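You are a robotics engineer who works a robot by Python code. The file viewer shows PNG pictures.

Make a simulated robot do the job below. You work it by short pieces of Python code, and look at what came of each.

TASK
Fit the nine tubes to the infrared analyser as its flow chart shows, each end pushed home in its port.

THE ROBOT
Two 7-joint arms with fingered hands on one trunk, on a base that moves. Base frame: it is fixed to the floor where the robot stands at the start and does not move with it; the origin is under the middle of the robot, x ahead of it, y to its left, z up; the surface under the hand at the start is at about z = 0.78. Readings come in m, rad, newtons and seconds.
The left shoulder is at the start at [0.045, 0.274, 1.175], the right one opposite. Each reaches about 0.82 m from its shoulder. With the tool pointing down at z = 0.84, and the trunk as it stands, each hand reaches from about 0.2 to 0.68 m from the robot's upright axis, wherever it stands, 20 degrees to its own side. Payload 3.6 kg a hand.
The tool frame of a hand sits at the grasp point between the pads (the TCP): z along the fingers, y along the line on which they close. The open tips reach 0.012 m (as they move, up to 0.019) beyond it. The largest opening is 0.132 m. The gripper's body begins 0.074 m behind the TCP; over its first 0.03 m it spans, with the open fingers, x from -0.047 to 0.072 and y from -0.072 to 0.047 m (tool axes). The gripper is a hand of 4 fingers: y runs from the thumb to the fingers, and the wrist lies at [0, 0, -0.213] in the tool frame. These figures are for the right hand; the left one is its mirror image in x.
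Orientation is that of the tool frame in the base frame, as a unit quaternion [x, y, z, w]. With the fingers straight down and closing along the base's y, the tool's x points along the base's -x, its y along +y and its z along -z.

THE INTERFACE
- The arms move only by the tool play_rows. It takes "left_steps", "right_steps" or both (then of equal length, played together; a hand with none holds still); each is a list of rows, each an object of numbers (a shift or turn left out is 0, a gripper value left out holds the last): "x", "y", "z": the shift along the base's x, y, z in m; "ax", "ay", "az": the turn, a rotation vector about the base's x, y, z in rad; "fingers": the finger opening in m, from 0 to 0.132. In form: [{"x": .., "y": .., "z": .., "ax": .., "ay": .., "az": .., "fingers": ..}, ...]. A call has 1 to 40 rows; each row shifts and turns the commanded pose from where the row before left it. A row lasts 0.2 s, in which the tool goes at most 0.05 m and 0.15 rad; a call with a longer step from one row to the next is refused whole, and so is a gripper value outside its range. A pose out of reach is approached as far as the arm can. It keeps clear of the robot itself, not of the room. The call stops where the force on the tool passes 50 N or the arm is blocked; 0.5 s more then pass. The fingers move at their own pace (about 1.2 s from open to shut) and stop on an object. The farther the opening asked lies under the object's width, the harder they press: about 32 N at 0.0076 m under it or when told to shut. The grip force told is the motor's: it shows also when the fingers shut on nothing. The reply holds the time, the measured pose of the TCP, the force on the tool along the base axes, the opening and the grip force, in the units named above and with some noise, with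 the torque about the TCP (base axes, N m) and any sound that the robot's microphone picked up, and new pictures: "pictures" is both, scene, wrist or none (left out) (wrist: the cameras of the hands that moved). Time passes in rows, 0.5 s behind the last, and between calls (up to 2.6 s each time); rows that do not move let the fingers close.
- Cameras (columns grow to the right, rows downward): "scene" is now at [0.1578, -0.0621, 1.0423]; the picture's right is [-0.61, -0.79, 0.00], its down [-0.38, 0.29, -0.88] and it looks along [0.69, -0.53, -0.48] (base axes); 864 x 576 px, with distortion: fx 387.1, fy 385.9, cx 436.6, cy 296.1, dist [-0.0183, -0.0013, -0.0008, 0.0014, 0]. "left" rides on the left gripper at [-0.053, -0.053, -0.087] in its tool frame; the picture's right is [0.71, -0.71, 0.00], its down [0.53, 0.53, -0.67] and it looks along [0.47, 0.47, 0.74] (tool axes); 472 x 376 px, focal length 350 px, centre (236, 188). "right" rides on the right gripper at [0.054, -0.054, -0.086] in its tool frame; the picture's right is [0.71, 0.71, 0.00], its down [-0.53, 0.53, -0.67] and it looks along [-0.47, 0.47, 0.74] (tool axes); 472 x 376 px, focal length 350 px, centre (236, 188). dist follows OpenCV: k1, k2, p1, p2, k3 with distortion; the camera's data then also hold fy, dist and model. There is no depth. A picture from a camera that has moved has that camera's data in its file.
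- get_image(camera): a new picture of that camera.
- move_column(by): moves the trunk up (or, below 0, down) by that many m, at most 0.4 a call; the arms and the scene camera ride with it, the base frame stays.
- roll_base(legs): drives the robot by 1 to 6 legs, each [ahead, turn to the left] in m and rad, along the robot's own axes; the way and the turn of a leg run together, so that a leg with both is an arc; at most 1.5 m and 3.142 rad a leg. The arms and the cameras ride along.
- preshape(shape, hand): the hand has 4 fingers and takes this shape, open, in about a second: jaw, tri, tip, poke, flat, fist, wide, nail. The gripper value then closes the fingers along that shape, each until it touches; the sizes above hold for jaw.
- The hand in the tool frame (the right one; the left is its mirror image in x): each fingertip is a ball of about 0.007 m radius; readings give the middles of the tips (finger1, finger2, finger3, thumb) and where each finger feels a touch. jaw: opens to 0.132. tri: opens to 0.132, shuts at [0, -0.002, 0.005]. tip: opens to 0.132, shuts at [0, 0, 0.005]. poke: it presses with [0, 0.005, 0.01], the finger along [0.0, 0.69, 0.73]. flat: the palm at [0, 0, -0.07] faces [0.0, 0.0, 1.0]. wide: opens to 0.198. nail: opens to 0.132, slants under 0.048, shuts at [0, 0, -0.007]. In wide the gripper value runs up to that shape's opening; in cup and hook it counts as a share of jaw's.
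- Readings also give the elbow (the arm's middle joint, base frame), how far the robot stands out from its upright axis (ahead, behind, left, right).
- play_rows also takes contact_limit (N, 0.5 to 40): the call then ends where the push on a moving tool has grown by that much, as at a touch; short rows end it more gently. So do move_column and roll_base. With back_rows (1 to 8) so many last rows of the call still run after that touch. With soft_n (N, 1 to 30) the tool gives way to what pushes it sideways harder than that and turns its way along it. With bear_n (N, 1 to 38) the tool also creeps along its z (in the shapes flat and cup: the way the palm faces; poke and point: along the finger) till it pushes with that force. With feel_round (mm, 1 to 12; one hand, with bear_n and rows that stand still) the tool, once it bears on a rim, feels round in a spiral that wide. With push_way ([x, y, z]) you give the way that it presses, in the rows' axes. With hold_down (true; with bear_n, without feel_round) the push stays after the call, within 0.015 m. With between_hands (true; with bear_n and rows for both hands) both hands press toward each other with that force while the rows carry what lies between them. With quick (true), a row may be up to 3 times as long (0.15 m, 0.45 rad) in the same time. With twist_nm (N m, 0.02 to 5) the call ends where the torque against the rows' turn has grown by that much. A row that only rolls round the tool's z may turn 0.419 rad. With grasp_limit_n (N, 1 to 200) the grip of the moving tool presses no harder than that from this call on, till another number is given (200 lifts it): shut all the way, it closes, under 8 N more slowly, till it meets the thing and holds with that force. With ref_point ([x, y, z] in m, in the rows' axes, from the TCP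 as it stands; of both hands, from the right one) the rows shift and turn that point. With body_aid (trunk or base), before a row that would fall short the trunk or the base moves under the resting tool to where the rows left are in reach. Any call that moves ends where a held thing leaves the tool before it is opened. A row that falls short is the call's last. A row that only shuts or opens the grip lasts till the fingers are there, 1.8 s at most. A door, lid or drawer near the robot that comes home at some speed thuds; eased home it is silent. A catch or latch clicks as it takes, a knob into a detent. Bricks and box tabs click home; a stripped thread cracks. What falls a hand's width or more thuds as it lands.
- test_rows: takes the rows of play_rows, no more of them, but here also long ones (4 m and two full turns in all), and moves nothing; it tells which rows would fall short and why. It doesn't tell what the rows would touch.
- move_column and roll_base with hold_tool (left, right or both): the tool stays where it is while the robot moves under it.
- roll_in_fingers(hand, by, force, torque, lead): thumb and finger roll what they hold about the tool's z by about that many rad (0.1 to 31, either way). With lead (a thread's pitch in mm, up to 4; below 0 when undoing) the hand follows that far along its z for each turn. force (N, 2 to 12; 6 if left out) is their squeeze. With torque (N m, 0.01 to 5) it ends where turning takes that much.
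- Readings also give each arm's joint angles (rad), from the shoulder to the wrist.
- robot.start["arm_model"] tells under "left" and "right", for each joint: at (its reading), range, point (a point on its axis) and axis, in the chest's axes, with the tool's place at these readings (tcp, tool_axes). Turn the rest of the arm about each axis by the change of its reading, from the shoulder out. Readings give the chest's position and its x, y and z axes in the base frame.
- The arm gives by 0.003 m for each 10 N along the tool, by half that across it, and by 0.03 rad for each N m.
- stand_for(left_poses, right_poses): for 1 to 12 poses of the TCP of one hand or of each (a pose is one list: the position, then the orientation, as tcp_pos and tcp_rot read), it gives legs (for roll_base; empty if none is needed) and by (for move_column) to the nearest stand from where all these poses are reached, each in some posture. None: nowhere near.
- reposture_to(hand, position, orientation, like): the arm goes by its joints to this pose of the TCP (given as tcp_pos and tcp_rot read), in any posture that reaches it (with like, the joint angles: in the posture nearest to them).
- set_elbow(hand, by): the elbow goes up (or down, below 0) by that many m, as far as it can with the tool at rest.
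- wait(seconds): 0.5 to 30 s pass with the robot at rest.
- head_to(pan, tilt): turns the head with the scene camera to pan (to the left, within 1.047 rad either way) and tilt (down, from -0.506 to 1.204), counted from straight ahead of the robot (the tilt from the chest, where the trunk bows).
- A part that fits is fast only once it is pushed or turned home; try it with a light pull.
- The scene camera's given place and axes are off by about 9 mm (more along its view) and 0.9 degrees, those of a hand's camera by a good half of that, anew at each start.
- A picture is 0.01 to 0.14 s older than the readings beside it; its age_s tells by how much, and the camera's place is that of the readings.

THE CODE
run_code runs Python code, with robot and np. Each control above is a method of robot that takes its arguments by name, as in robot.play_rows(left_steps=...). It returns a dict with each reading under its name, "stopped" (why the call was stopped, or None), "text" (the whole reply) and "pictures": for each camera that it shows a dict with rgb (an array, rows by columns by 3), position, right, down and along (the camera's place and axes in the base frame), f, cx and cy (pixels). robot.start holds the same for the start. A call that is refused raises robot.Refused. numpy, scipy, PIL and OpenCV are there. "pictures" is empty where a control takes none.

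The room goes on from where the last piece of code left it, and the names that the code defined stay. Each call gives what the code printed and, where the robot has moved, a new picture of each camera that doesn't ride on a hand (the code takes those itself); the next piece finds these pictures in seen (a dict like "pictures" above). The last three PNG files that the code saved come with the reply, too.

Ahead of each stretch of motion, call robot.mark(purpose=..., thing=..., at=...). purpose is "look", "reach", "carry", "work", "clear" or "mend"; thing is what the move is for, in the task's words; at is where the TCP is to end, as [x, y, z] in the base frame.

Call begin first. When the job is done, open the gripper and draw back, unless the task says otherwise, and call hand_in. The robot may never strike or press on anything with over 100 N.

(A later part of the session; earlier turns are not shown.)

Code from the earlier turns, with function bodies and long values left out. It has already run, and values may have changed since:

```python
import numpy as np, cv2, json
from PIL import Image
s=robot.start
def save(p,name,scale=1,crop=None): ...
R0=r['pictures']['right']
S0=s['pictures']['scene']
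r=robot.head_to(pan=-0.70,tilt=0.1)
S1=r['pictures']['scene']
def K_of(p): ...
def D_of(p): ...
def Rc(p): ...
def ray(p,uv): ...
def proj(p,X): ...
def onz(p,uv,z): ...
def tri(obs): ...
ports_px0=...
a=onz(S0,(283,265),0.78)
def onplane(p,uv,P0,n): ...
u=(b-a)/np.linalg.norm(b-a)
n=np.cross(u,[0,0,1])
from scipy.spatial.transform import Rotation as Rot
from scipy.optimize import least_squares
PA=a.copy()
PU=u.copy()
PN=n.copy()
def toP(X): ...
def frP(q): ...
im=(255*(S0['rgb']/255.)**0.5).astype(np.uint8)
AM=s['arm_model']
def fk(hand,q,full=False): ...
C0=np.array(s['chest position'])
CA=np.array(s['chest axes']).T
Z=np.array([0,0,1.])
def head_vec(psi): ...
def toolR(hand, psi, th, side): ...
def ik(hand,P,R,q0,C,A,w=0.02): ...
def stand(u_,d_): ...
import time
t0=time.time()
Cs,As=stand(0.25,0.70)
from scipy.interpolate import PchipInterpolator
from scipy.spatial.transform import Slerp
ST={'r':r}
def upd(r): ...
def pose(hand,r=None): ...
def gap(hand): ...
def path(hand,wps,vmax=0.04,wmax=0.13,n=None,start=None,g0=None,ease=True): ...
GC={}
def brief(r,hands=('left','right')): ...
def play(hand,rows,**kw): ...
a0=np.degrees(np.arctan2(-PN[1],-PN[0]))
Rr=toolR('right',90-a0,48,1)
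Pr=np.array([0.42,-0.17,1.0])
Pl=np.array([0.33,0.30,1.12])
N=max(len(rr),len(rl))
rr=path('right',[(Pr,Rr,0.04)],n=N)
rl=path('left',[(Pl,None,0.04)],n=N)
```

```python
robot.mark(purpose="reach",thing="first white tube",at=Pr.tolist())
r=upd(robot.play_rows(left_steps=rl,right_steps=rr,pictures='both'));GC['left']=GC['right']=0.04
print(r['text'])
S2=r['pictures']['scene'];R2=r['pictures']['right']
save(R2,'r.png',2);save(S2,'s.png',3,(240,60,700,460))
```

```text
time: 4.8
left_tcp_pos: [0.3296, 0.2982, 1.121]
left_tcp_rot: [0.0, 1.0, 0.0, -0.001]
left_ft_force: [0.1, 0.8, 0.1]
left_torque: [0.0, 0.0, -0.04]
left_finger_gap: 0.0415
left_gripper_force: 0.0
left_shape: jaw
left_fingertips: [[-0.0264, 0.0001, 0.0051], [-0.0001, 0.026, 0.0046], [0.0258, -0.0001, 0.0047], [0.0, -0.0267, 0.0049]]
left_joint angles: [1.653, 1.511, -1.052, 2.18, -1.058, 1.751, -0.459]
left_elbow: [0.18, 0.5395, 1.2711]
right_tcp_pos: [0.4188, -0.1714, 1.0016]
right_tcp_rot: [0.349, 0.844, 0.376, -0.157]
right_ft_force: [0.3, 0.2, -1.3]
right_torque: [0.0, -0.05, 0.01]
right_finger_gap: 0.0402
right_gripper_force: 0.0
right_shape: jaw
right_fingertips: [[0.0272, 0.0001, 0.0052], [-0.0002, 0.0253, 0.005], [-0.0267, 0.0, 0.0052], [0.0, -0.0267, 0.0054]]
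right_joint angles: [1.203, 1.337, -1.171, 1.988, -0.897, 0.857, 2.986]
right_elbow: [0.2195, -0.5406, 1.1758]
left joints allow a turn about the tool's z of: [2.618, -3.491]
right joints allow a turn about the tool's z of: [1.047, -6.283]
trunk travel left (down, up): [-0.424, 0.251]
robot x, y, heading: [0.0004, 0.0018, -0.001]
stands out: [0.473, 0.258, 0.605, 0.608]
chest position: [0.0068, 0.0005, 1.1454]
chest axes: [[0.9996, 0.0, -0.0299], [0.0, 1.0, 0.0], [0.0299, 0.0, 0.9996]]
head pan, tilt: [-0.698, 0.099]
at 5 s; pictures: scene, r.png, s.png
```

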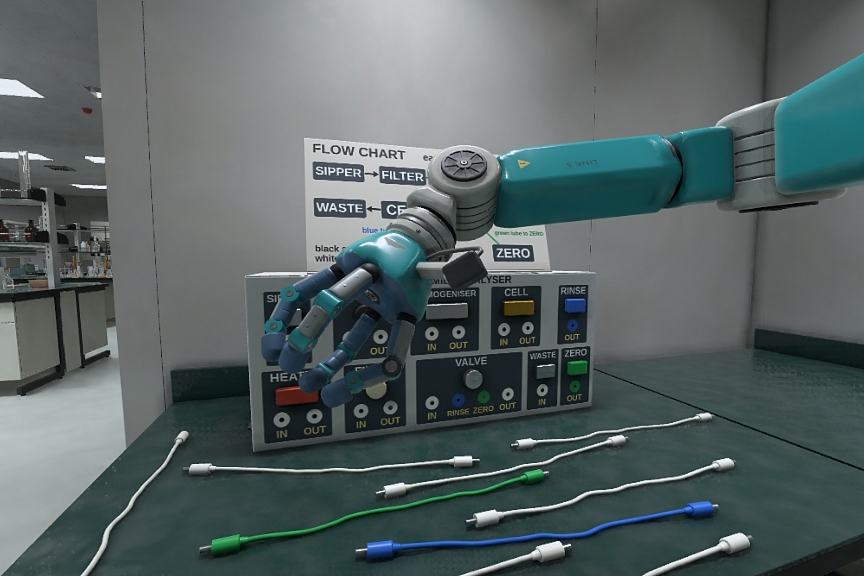

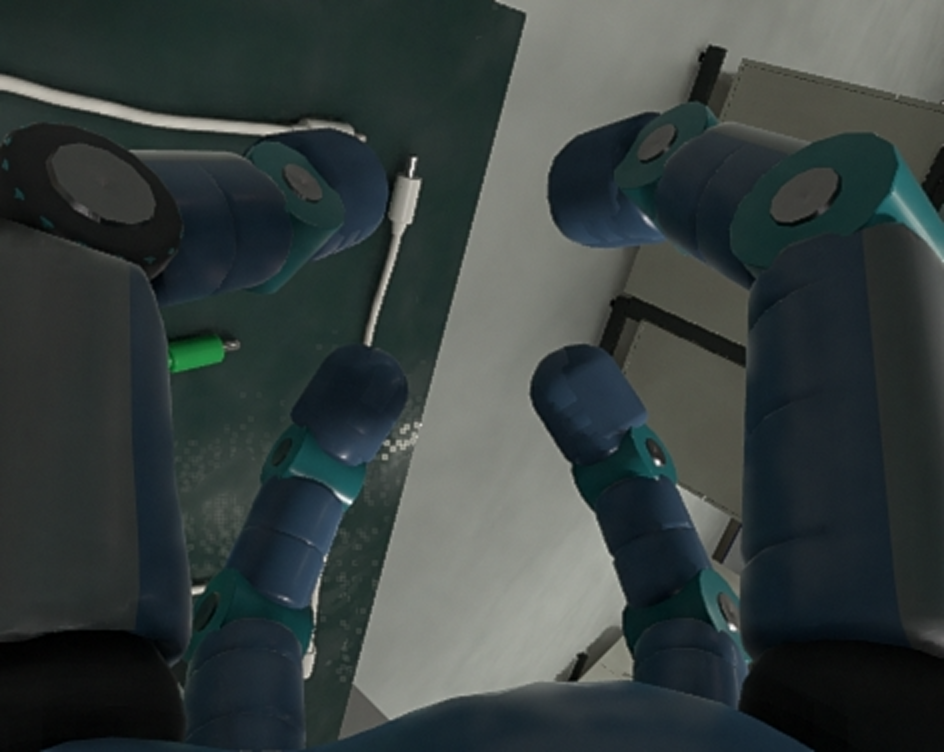

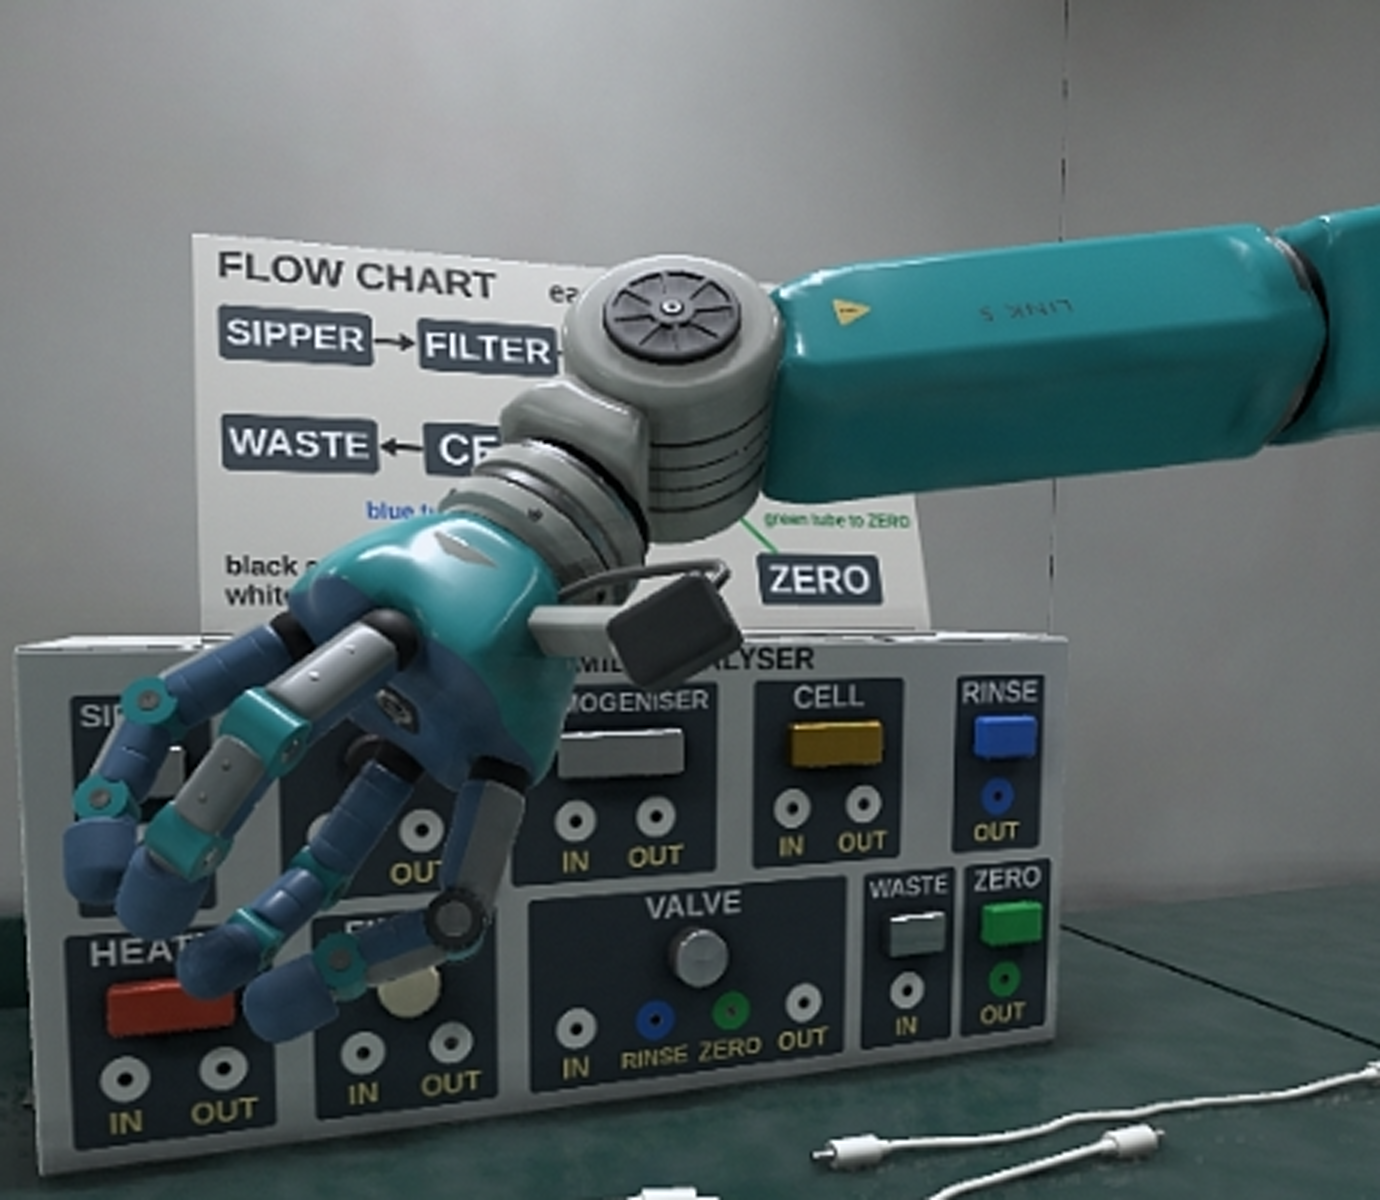

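```python
P,R=pose('right')
def totool(X,P,R): return (np.array(X)-P)@R
def s2(x,y): return (240+x/3,60+y/3)
for nm,uv,nrm,off in [('thumb knuckle1 (side +x)',(806/2*0+90/2,182/2),[1,0,0],0.008),('thumb knuckle2',(302/2,182/2),[1,0,0],0.007),('f1 knuckle1',(806/2,196/2),[0,1,0],-0.008),('f1 knuckle2',(657/2,142/2),[0,1,0],-0.007),('f3 k1',(208/2,610/2),[0,1,0],-0.008),('f3 k2',(284/2,452/2),[0,1,0],-0.007),('f2 k1',(730/2,610/2),[1,0,0],0.008),('f2 k2',(656/2,452/2),[1,0,0],0.007)]:
    nn=R@np.array(nrm,float);print(nm,totool(onplane(R2,uv,P+nn*off,nn),P,R))
print(tri([(R2,(45,91)),(S2,s2(455,915))]),totool(tri([(R2,(45,91)),(S2,s2(455,915))])[0],P,R))
print(totool(tri([(R2,(151,91)),(S2,s2(338,962))])[0],P,R))
print(totool(tri([(R2,(403,98)),(S2,s2(293,748))])[0],P,R))
print(totool(tri([(R2,(328,71)),(S2,s2(213,858))])[0],P,R))
print(totool(tri([(R2,(365,305)),(S2,s2(148,699))])[0],P,R))
print(totool(tri([(R2,(328,226)),(S2,s2(98,799))])[0],P,R))
im=cv2.resize(R2['rgb'],None,fx=2,fy=2,interpolation=cv2.INTER_CUBIC)
for t in r['right_fingertips']:
    X=P+R@np.array(t);uv=proj(R2,X);dep=(X-R2['position'])@R2['along']
    cv2.circle(im,tuple((uv*2).astype(int).tolist()),int(2*350*0.007/dep),(255,0,0),1)
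    print(uv, proj(S2,X))
save(im,'r.png')
```

```text
thumb knuckle1 (side +x) [ 0.008  -0.0589 -0.0255]
thumb knuckle2 [ 0.007  -0.0399  0.0027]
f1 knuckle1 [ 0.0553 -0.008  -0.0235]
f1 knuckle2 [ 0.0443 -0.007   0.0087]
f3 k1 [-0.0574 -0.008  -0.0232]
f3 k2 [-0.0464 -0.007   0.0076]
f2 k1 [ 0.008   0.0557 -0.0239]
f2 k2 [0.007  0.0453 0.0068]
(array([ 0.3701, -0.214 ,  1.0074]), [[43.6, 19.0], [8.7, 4.6]]) [ 0.0174 -0.0516 -0.0354]
[ 0.0154 -0.0363 -0.0105]
[ 0.0572 -0.0084 -0.0309]
[ 0.0476 -0.0091 -0.0059]
[ 0.0136  0.0474 -0.0315]
[ 0.0139  0.0369 -0.0055]
[297.9409 129.4487] [297.9801 368.4535]
[282.3889 213.6392] [280.5837 358.2577]
[186.0473 214.8191] [313.9709 387.6424]
[174.3542 129.9318] [335.6591 401.8113]
at 5 s; pictures: r.png
```

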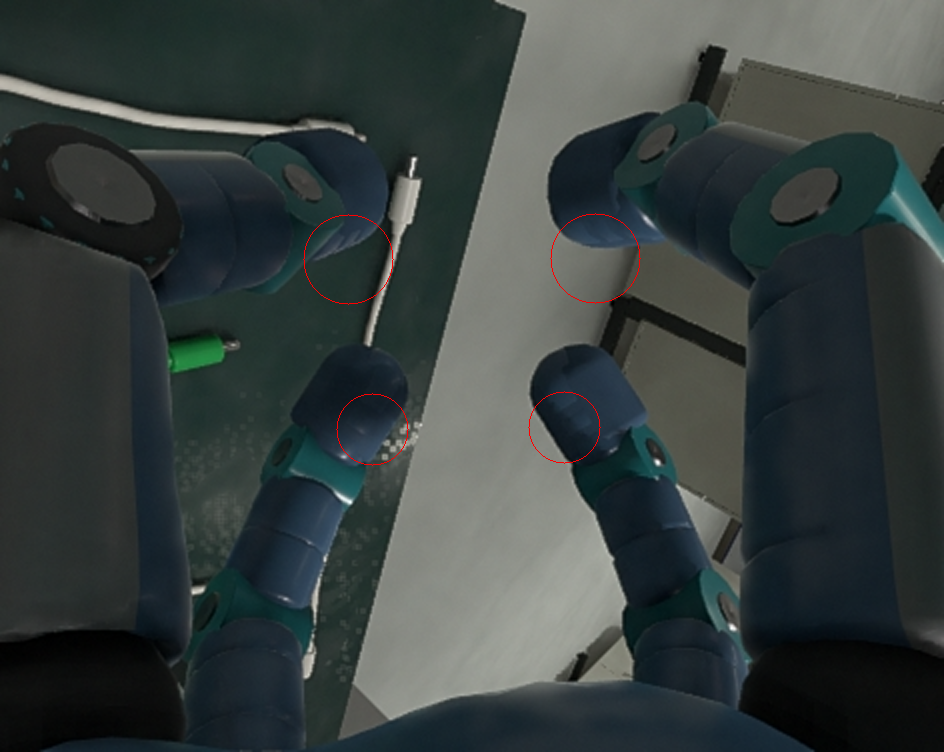

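```python
def corr(p,c):
    """apply mount correction c=(t[3] in cam axes, rotvec[3] in cam axes)"""
    R=Rc(p);q=dict(p);q['position']=np.array(p['position'])+R@c[:3]
    R2_=R@Rot.from_rotvec(c[3:6]).as_matrix();q['right'],q['down'],q['along']=R2_.T
    return q
def zoom(p,pts,name,half=20,sc=8,cols=5,gamma=0.7,marks=None):
    im=(255*(p['rgb']/255.)**gamma).astype(np.uint8);tiles=[]
    for i,uv in enumerate(pts):
        x,y=int(round(uv[0])),int(round(uv[1]))
        pad=cv2.copyMakeBorder(im,half+200,half+200,half+200,half+200,cv2.BORDER_CONSTANT)
        t=pad[y+200:y+200+2*half,x+200:x+200+2*half]
        t=cv2.resize(t,None,fx=sc,fy=sc,interpolation=cv2.INTER_CUBIC)
        cv2.putText(t,f'{x-half},{y-half}',(2,14),0,0.5,(255,255,0),1)
        c=((np.array(uv)-[x-half,y-half]+.5)*sc).astype(int);cv2.drawMarker(t,tuple(c.tolist()),(255,0,0),0,8)
        tiles.append(t)
    while len(tiles)%cols: tiles.append(np.zeros_like(tiles[0]))
    Image.fromarray(np.vstack([np.hstack(tiles[i:i+cols]) for i in range(0,len(tiles),cols)])).save(name)
zoom(R2,[(297,97),(171,97),(287,193),(184,193)],'a.png',half=45,sc=6,cols=2,gamma=0.6)
zoom(R0,[(113,253),(357,253)],'b.png',half=45,sc=6,cols=2,gamma=0.6)
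zoom(S2,[(298,368),(280,358),(314,387),(335,401)],'c.png',half=30,sc=9,cols=2,gamma=0.6)
```

```text
at 5 s; pictures: a.png, b.png, c.png
```

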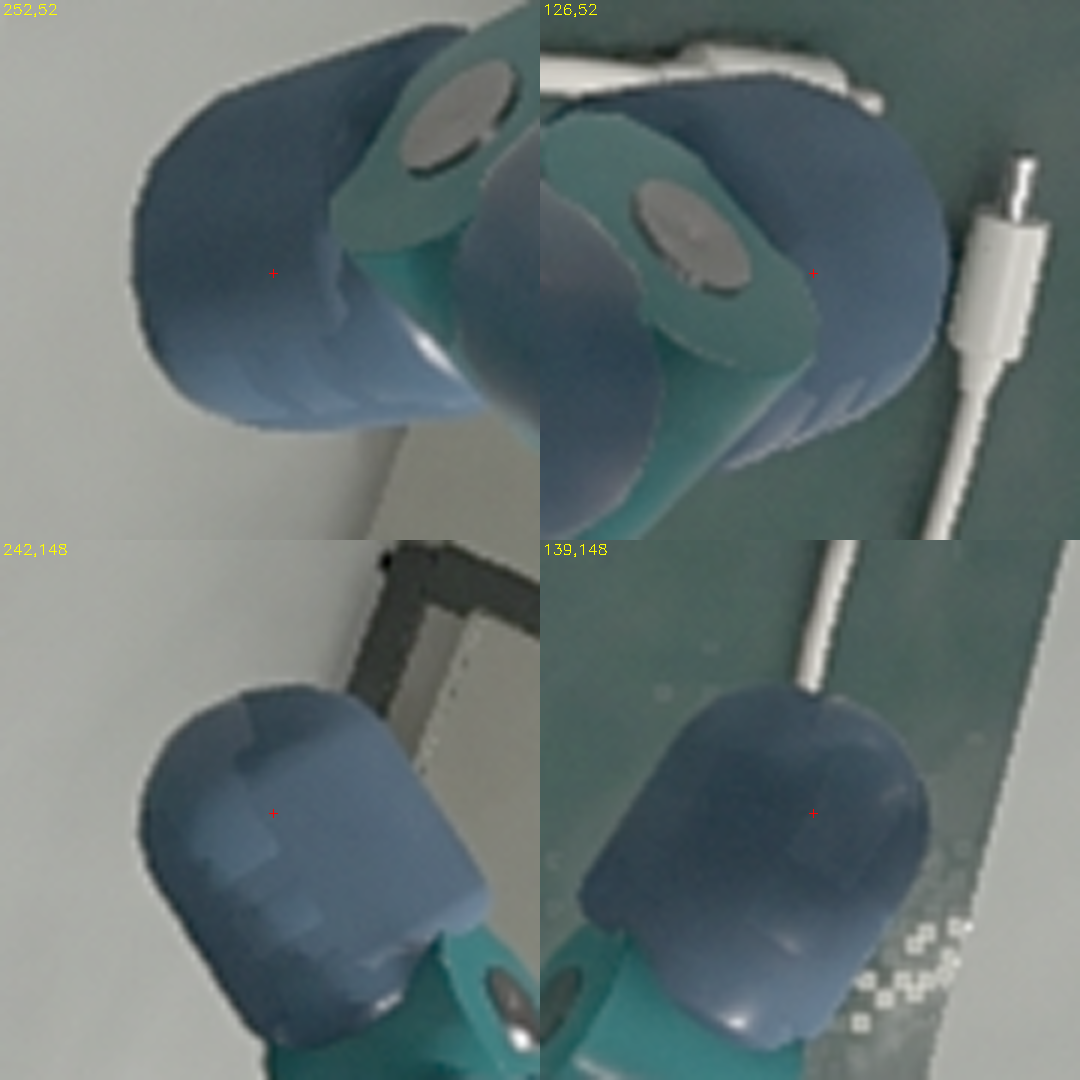

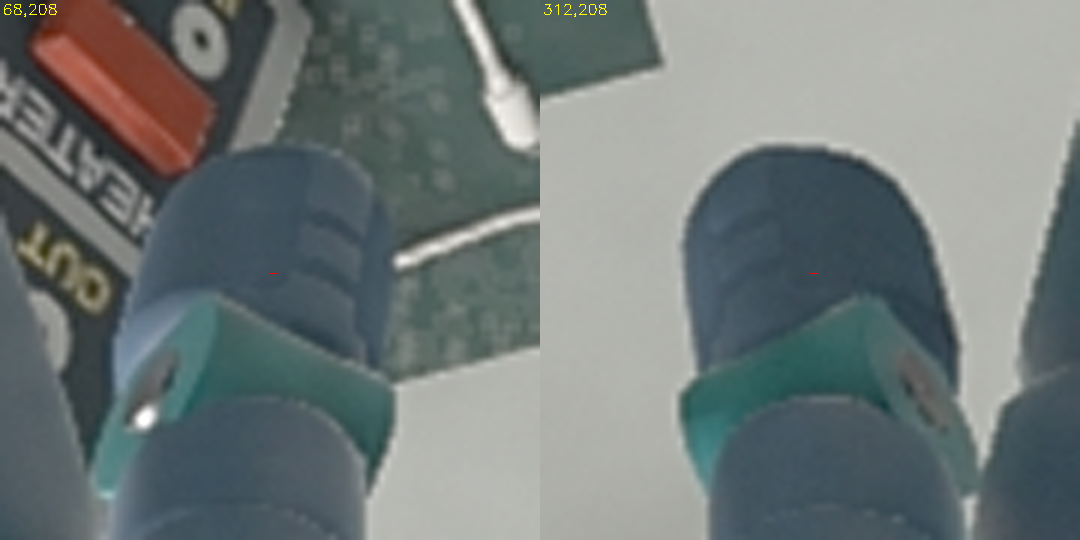

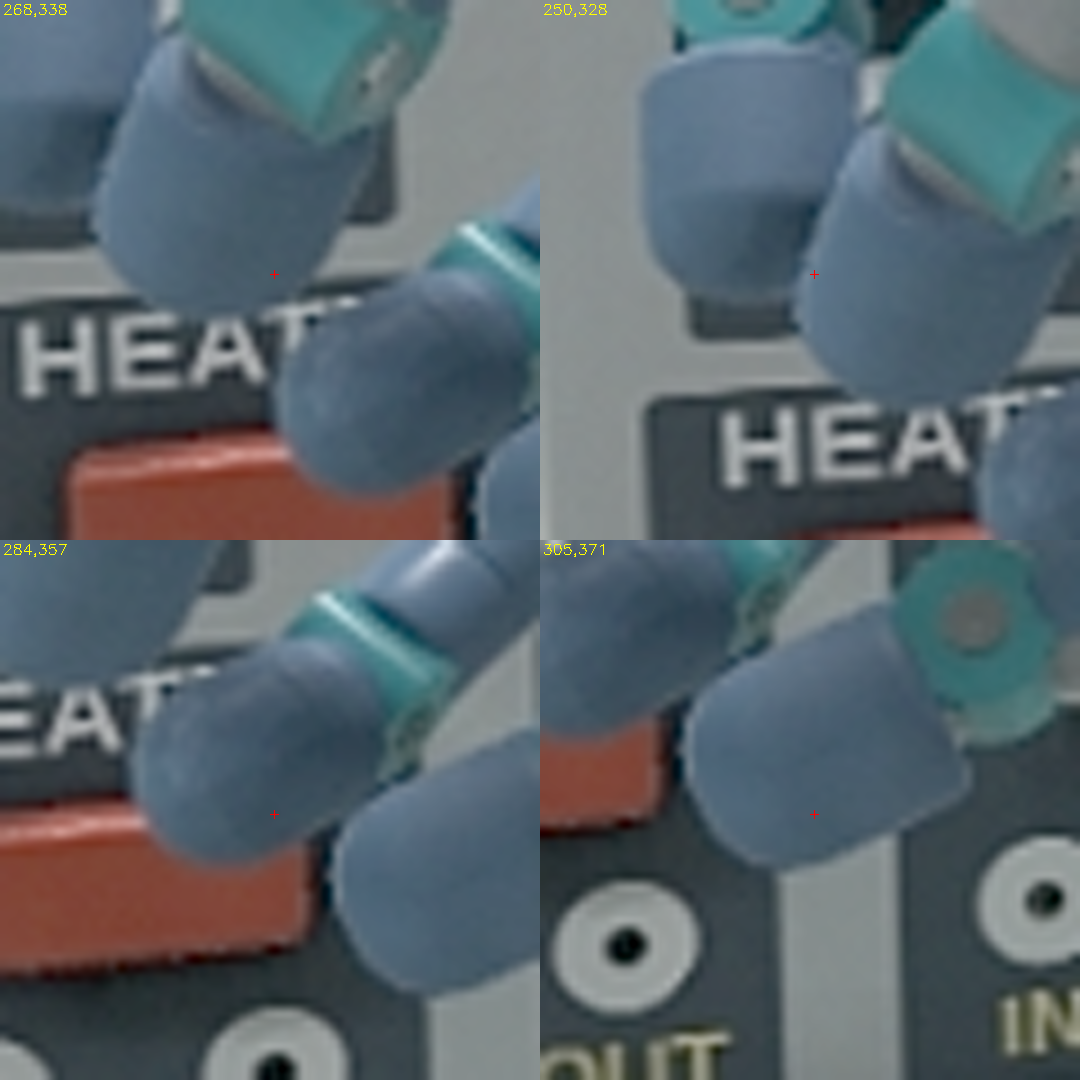

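```python
tgt=frP([0.26,0.68,0]);x,y,h=r['robot x, y, heading']
dv=tgt[:2]-[x,y];th=np.arctan2(dv[1],dv[0]);legs=[[0,float(th-h)],[float(np.linalg.norm(dv)),0],[0,float(np.radians(a0)-th)]];print(legs)
Rz=Rot.from_euler('z',a0,degrees=True).as_matrix()
robot.mark(purpose="reach",thing="first white tube",at=(tgt+Rz@Pr).tolist())
r=upd(robot.roll_base(legs=legs));brief(r);print(r['robot x, y, heading'],toP([*r['robot x, y, heading'][:2],0]))
S3=r['pictures']['scene']
r=upd(robot.head_to(pan=-0.08,tilt=0.45));S4=r['pictures']['scene']
R4=robot.get_image(camera='right')['pictures']['right'];L4=robot.get_image(camera='left')['pictures']['left']
save(R4,'r.png',2);save(L4,'l.png',2);save(S3,'s3.png')
```

```text
[[0, -1.3465157355000938], [0.20115400819067808, 0], [0, 0.9553791210305252]]
t 12.8 stopped: None
left P [-0.0457  0.355   1.1218] F [0.8, -1.0, -1.1] T [0.03, -0.01, 0.0] gap 0.0416 grip 0.0 q [1.651, 1.51, -1.049, 2.178, -1.056, 1.754, -0.459]
right P [0.4249 0.2667 1.0029] F [1.0, 0.2, -0.2] T [-0.01, 0.03, 0.01] gap 0.0408 grip 0.0 q [1.204, 1.339, -1.169, 1.99, -0.897, 0.857, 2.988]
[0.0419, -0.1879, -0.395] [0.2552 0.6853 0.    ]
at 14 s; pictures: scene, r.png, l.png, s3.png
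```

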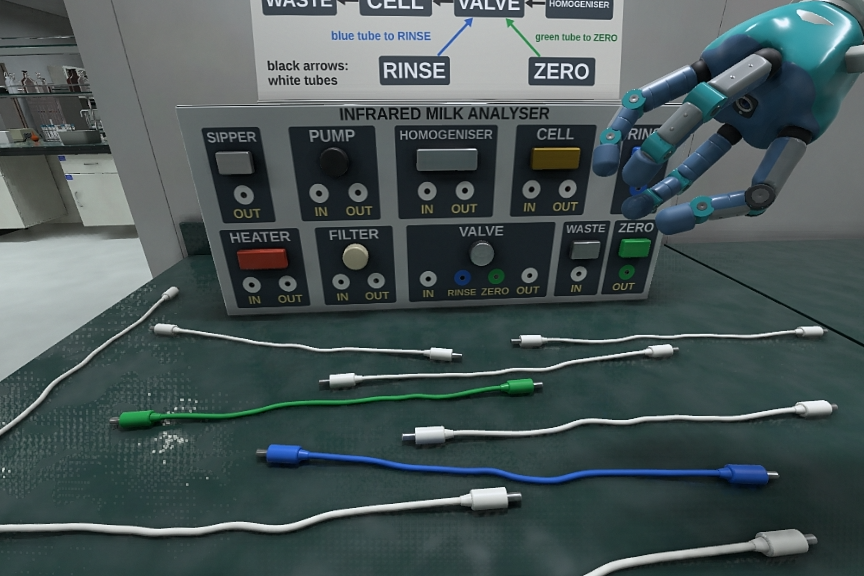

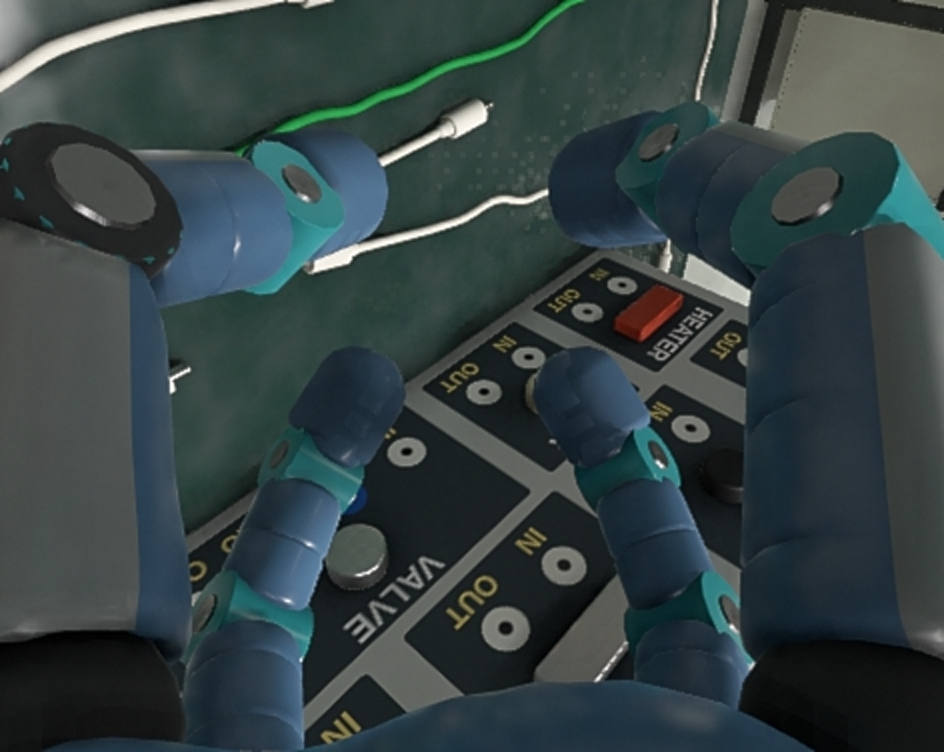

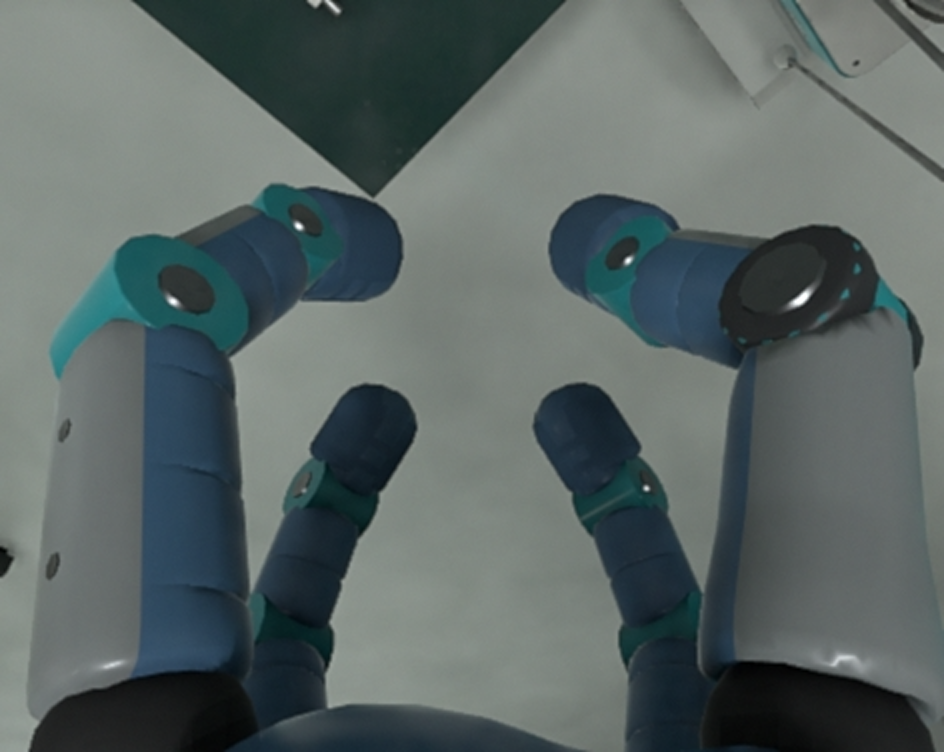

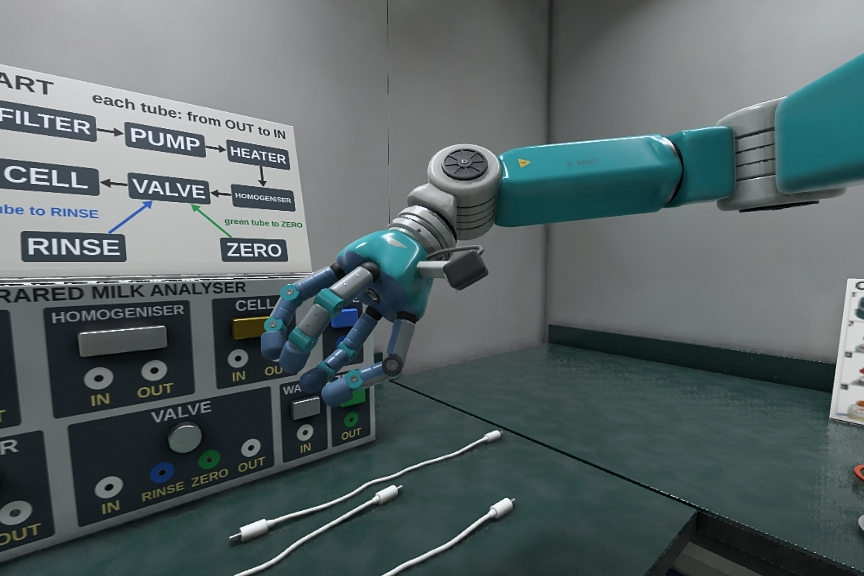

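```python
PORT={k:onplane(S0,uv,a,n) for k,uv in ports_px0.items()}
def chan(p,k):
    im=p['rgb'].astype(np.float32)
    if k in('RINSE_OUT','VAL_RINSE'): return im[...,2]-0.3*im[...,0]
    if k in('ZERO_OUT','VAL_ZERO'): return im[...,1]-0.3*im[...,2]
    return im.mean(2)
def rect(p,im,X,e1,e2,hw,hh,res):
    gx,gy=np.meshgrid(np.arange(-hw,hw+res/2,res),np.arange(-hh,hh+res/2,res))
    W=X+gx[...,None]*e1+gy[...,None]*e2
    uv=proj(p,W.reshape(-1,3)).reshape(*gx.shape,2).astype(np.float32)
    return cv2.remap(im,uv[...,0],uv[...,1],cv2.INTER_CUBIC,borderMode=cv2.BORDER_CONSTANT)
def find_port(p,k,X,search=0.014,res=0.00025):
    if (X-p['position'])@p['along']<0.03: return None,0
    uv=proj(p,X);H,W=p['rgb'].shape[:2]
    if not(0<uv[0]<W and 0<uv[1]<H): return None,0
    pa=rect(p,chan(p,k),X,PU,-Z,search+0.016,search+0.016,res)
    g=np.arange(-0.016,0.016+res/2,res);rr=np.hypot(*np.meshgrid(g,g))
    t=((rr<0.012)&(rr>0.0035)).astype(np.float32)
    sg=np.linalg.norm(X-p['position'])/p['f']*0.7/res;t=cv2.GaussianBlur(t,(0,0),sg)
    m=cv2.matchTemplate(pa,t,cv2.TM_CCOEFF_NORMED);_,v,_,(ix,iy)=cv2.minMaxLoc(m)
    if not(0<ix<m.shape[1]-1 and 0<iy<m.shape[0]-1): return None,0
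    dx=.5*(m[iy,ix-1]-m[iy,ix+1])/(m[iy,ix-1]-2*v+m[iy,ix+1]);dy=.5*(m[iy-1,ix]-m[iy+1,ix])/(m[iy-1,ix]-2*v+m[iy+1,ix])
    Y=X+((ix+dx)*res-search)*PU-((iy+dy)*res-search)*Z
    return proj(p,Y),v
OBS=[]
for nm,p,cam,st in[('S0',S0,'scene',0),('S1',S1,'scene',0),('S3',S3,'scene',1),('S4',S4,'scene',1),('R0',R0,'right',0),('R4',R4,'right',1)]:
    out=[]
    for k,X in PORT.items():
        uv,v=find_port(p,k,X,0.02)
        if uv is not None and v>0.75: OBS.append((nm,p,cam,st,k,uv));out.append((k,round(v,2),np.round(uv-proj(p,X),1).tolist()))
    print(nm,out)
```

```text
S0 [('SIP_OUT', 0.98, [-0.4, -0.2]), ('PUMP_IN', 0.98, [-0.3, -0.2]), ('PUMP_OUT', 0.97, [-0.4, -0.3]), ('HOM_IN', 0.97, [-0.4, -0.2]), ('HOM_OUT', 0.97, [-0.3, -0.2]), ('CELL_IN', 0.97, [-0.5, -0.2]), ('CELL_OUT', 0.97, [-0.5, -0.1]), ('RINSE_OUT', 0.99, [-0.2, -0.2]), ('HEAT_IN', 0.97, [-0.4, -0.2]), ('HEAT_OUT', 0.96, [-0.4, -0.1]), ('FIL_IN', 0.98, [-0.4, -0.4]), ('FIL_OUT', 0.96, [-0.4, -0.3]), ('VAL_IN', 0.98, [-0.4, -0.3]), ('VAL_RINSE', 0.99, [-0.6, -0.2]), ('VAL_ZERO', 0.98, [-0.3, -0.1]), ('VAL_OUT', 0.98, [-0.3, -0.3]), ('WASTE_IN', 0.96, [-0.0, -0.3]), ('ZERO_OUT', 0.98, [-0.4, -0.3])]
S1 [('SIP_OUT', 0.98, [-0.0, -4.1]), ('PUMP_IN', 0.98, [0.1, -3.8]), ('PUMP_OUT', 0.97, [0.2, -3.7]), ('HOM_IN', 0.97, [0.3, -3.4]), ('HOM_OUT', 0.97, [0.4, -3.3]), ('CELL_IN', 0.97, [0.4, -3.1]), ('CELL_OUT', 0.97, [0.5, -3.0]), ('RINSE_OUT', 0.98, [0.8, -2.8]), ('HEAT_IN', 0.97, [-0.2, -3.8]), ('HEAT_OUT', 0.97, [-0.1, -3.5]), ('FIL_IN', 0.97, [0.0, -3.6]), ('FIL_OUT', 0.96, [0.0, -3.4]), ('VAL_IN', 0.97, [0.1, -3.2]), ('VAL_RINSE', 0.99, [-0.0, -3.0]), ('VAL_ZERO', 0.99, [0.4, -2.8]), ('VAL_OUT', 0.98, [0.4, -2.9]), ('WASTE_IN', 0.97, [0.7, -2.7]), ('ZERO_OUT', 0.98, [0.5, -2.6])]
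S3 [('HOM_IN', 0.98, [11.6, -10.4]), ('HOM_OUT', 0.97, [10.0, -9.4]), ('CELL_IN', 0.97, [7.5, -7.8]), ('FIL_OUT', 0.94, [11.7, -13.5]), ('VAL_IN', 0.97, [9.0, -11.4]), ('VAL_RINSE', 0.99, [7.5, -10.0]), ('VAL_ZERO', 0.99, [7.1, -9.0]), ('VAL_OUT', 0.97, [6.1, -8.5]), ('WASTE_IN', 0.97, [5.4, -7.3]), ('ZERO_OUT', 0.98, [4.0, -6.3])]
S4 [('SIP_OUT', 0.98, [0.5, -2.3]), ('PUMP_IN', 0.98, [0.5, -2.3]), ('PUMP_OUT', 0.97, [0.4, -2.6]), ('HOM_IN', 0.98, [0.3, -2.5]), ('HOM_OUT', 0.97, [0.3, -2.7]), ('CELL_IN', 0.98, [0.1, -2.8]), ('CELL_OUT', 0.98, [0.0, -2.8]), ('HEAT_IN', 0.98, [0.3, -2.0]), ('HEAT_OUT', 0.98, [0.2, -2.0]), ('FIL_IN', 0.98, [0.2, -2.4]), ('FIL_OUT', 0.98, [0.1, -2.4]), ('VAL_IN', 0.97, [0.1, -2.4]), ('VAL_RINSE', 0.99, [-0.2, -2.4]), ('VAL_ZERO', 0.99, [0.2, -2.4]), ('VAL_OUT', 0.98, [0.2, -2.7]), ('WASTE_IN', 0.97, [0.6, -2.6]), ('ZERO_OUT', 0.98, [0.2, -2.8])]
R0 [('HEAT_IN', 0.98, [-2.0, -2.9]), ('HEAT_OUT', 0.97, [-2.6, -3.6]), ('FIL_IN', 0.92, [-3.9, -4.6])]
R4 [('PUMP_IN', 0.95, [3.4, -2.6]), ('HOM_IN', 0.96, [0.8, 0.7]), ('HOM_OUT', 0.96, [-0.6, 2.6]), ('HEAT_IN', 0.94, [2.0, -4.5]), ('HEAT_OUT', 0.95, [1.5, -4.3]), ('FIL_IN', 0.93, [0.7, -3.4]), ('FIL_OUT', 0.94, [-0.2, -2.9]), ('VAL_IN', 0.95, [-1.5, -1.8])]
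at 14 s; pictures: none, as the robot has not moved
```

```python
PK=list(PORT);UP=PK[:8]
CAMS=['scene','right','left']
u0=np.array([toP(PORT[k])[0] for k in PK])
def ports_from(x):
    # x: d0, yaw, zup, zlow, 18 u
    out={}
    for i,k in enumerate(PK):
        uu=u0[i]+x[4+i];out[k]=frP([uu,x[0]+x[1]*(uu-0.3),(0.9483+x[2]) if k in UP else (0.8255+x[3])])
    return out
EXTRA=[]
def bundle(verbose=True):
    views=sorted({o[0] for o in OBS});vi={v:i for i,v in enumerate(views)}
    byv={v:[o for o in OBS if o[0]==v] for v in views}
    n0=22+18+3
    def f(x,det=False):
        Pp=ports_from(x);res=[];D={}
        for v in views:
            ob=byv[v];_,p,cam,st,_,_=ob[0];c=x[22+6*CAMS.index(cam):28+6*CAMS.index(cam)]+x[n0+6*vi[v]:n0+6*vi[v]+6]
            X=np.array([Pp[o[4]] for o in ob])
            if st==0: X=X@Rot.from_rotvec([0,0,x[42]]).as_matrix().T+[x[40],x[41],0]
            e=proj(corr(p,c),X)-np.array([o[5] for o in ob]);D[v]=e
            res.append(e.ravel()/(0.15 if cam=='scene' else 0.3))
        for j in range(3): res.append(x[22+6*j:28+6*j]/np.array([.007]*3+[.012]*3))
        res.append(x[40:43]/[.002,.002,.002]);res.append(x[n0:]/np.tile([.0003]*3+[.001]*3,len(views)))
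        for g in EXTRA: res.append(g(x,Pp))
        return D if det else np.concatenate(res)
    x0=np.zeros(n0+6*len(views))
    if 'XB' in globals(): x0[:n0]=XB[:n0]
    o=least_squares(f,x0,loss='soft_l1',f_scale=2,x_scale=1e-3,max_nfev=15)
    x=o.x;cov=np.linalg.inv(o.jac.T@o.jac);sd=np.sqrt(np.diag(cov))
    globals()['XB']=x;globals()['PORT']=ports_from(x);globals()['CC']={c:x[22+6*j:28+6*j] for j,c in enumerate(CAMS)}
    if verbose:
        print('panel',x[:4],sd[:4]);print('base0',x[40:43])
        for j,c in enumerate(CAMS): print(c,CC[c],sd[22+6*j:28+6*j])
        print({v:round(float(np.sqrt((e**2).mean())),2) for v,e in f(x,True).items()})
bundle()
for k in PK: print(k,toP(PORT[k]))
```

```text
panel [ 0.     -0.0066  0.0057  0.0039] [0.0029 0.003  0.002  0.0025]
base0 [ 0.0008  0.0007 -0.0004]
scene [ 0.0068  0.0055 -0.0106  0.0095 -0.0073  0.    ] [0.001  0.0011 0.0011 0.0018 0.0023 0.0013]
right [ 0.0012  0.0044  0.0044 -0.0056  0.0022 -0.004 ] [0.0019 0.0021 0.0023 0.0034 0.0032 0.0032]
left [-0.  0. -0.  0.  0. -0.] [0.007 0.007 0.007 0.012 0.012 0.012]
{'R0': 0.09, 'R4': 0.13, 'S0': 0.05, 'S1': 0.05, 'S3': 0.08, 'S4': 0.06}
SIP_OUT [0.057  0.0016 0.954 ]
PUMP_IN [0.1516 0.001  0.954 ]
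PUMP_OUT [0.2015 0.0007 0.954 ]
HOM_IN [0.2911 0.0001 0.954 ]
HOM_OUT [ 0.341  -0.0003  0.954 ]
CELL_IN [ 0.4305 -0.0009  0.954 ]
CELL_OUT [ 0.4802 -0.0012  0.954 ]
RINSE_OUT [ 0.5797 -0.0019  0.954 ]
HEAT_IN [0.0418 0.0017 0.8294]
HEAT_OUT [0.0918 0.0014 0.8294]
FIL_IN [0.1665 0.0009 0.8294]
FIL_OUT [0.2165 0.0006 0.8294]
VAL_IN [0.2911 0.0001 0.8294]
VAL_RINSE [ 0.3408 -0.0003  0.8294]
VAL_ZERO [ 0.3907 -0.0006  0.8294]
VAL_OUT [ 0.4405 -0.0009  0.8294]
WASTE_IN [ 0.5151 -0.0014  0.8294]
ZERO_OUT [ 0.5898 -0.0019  0.8294]
at 14 s; pictures: none, as the robot has not moved
```

```python
def cs(p): return corr(p,CC['scene'])
def ch(p,hand): return corr(p,CC[hand])
zoom(S4,[(493,498),(787,543),(427,436),(527,341)],'a.png',half=42,sc=8,cols=2,gamma=0.7)
zoom(R4,[(322,155),(178,278),(285,335),(362,238),(232,60),(166,131)],'b.png',half=36,sc=7,cols=3,gamma=0.7)
zoom(S3,[(122,350),(185,445),(305,415),(250,530)],'c.png',half=55,sc=6,cols=2,gamma=0.7)
```

```text
at 14 s; pictures: a.png, b.png, c.png
```

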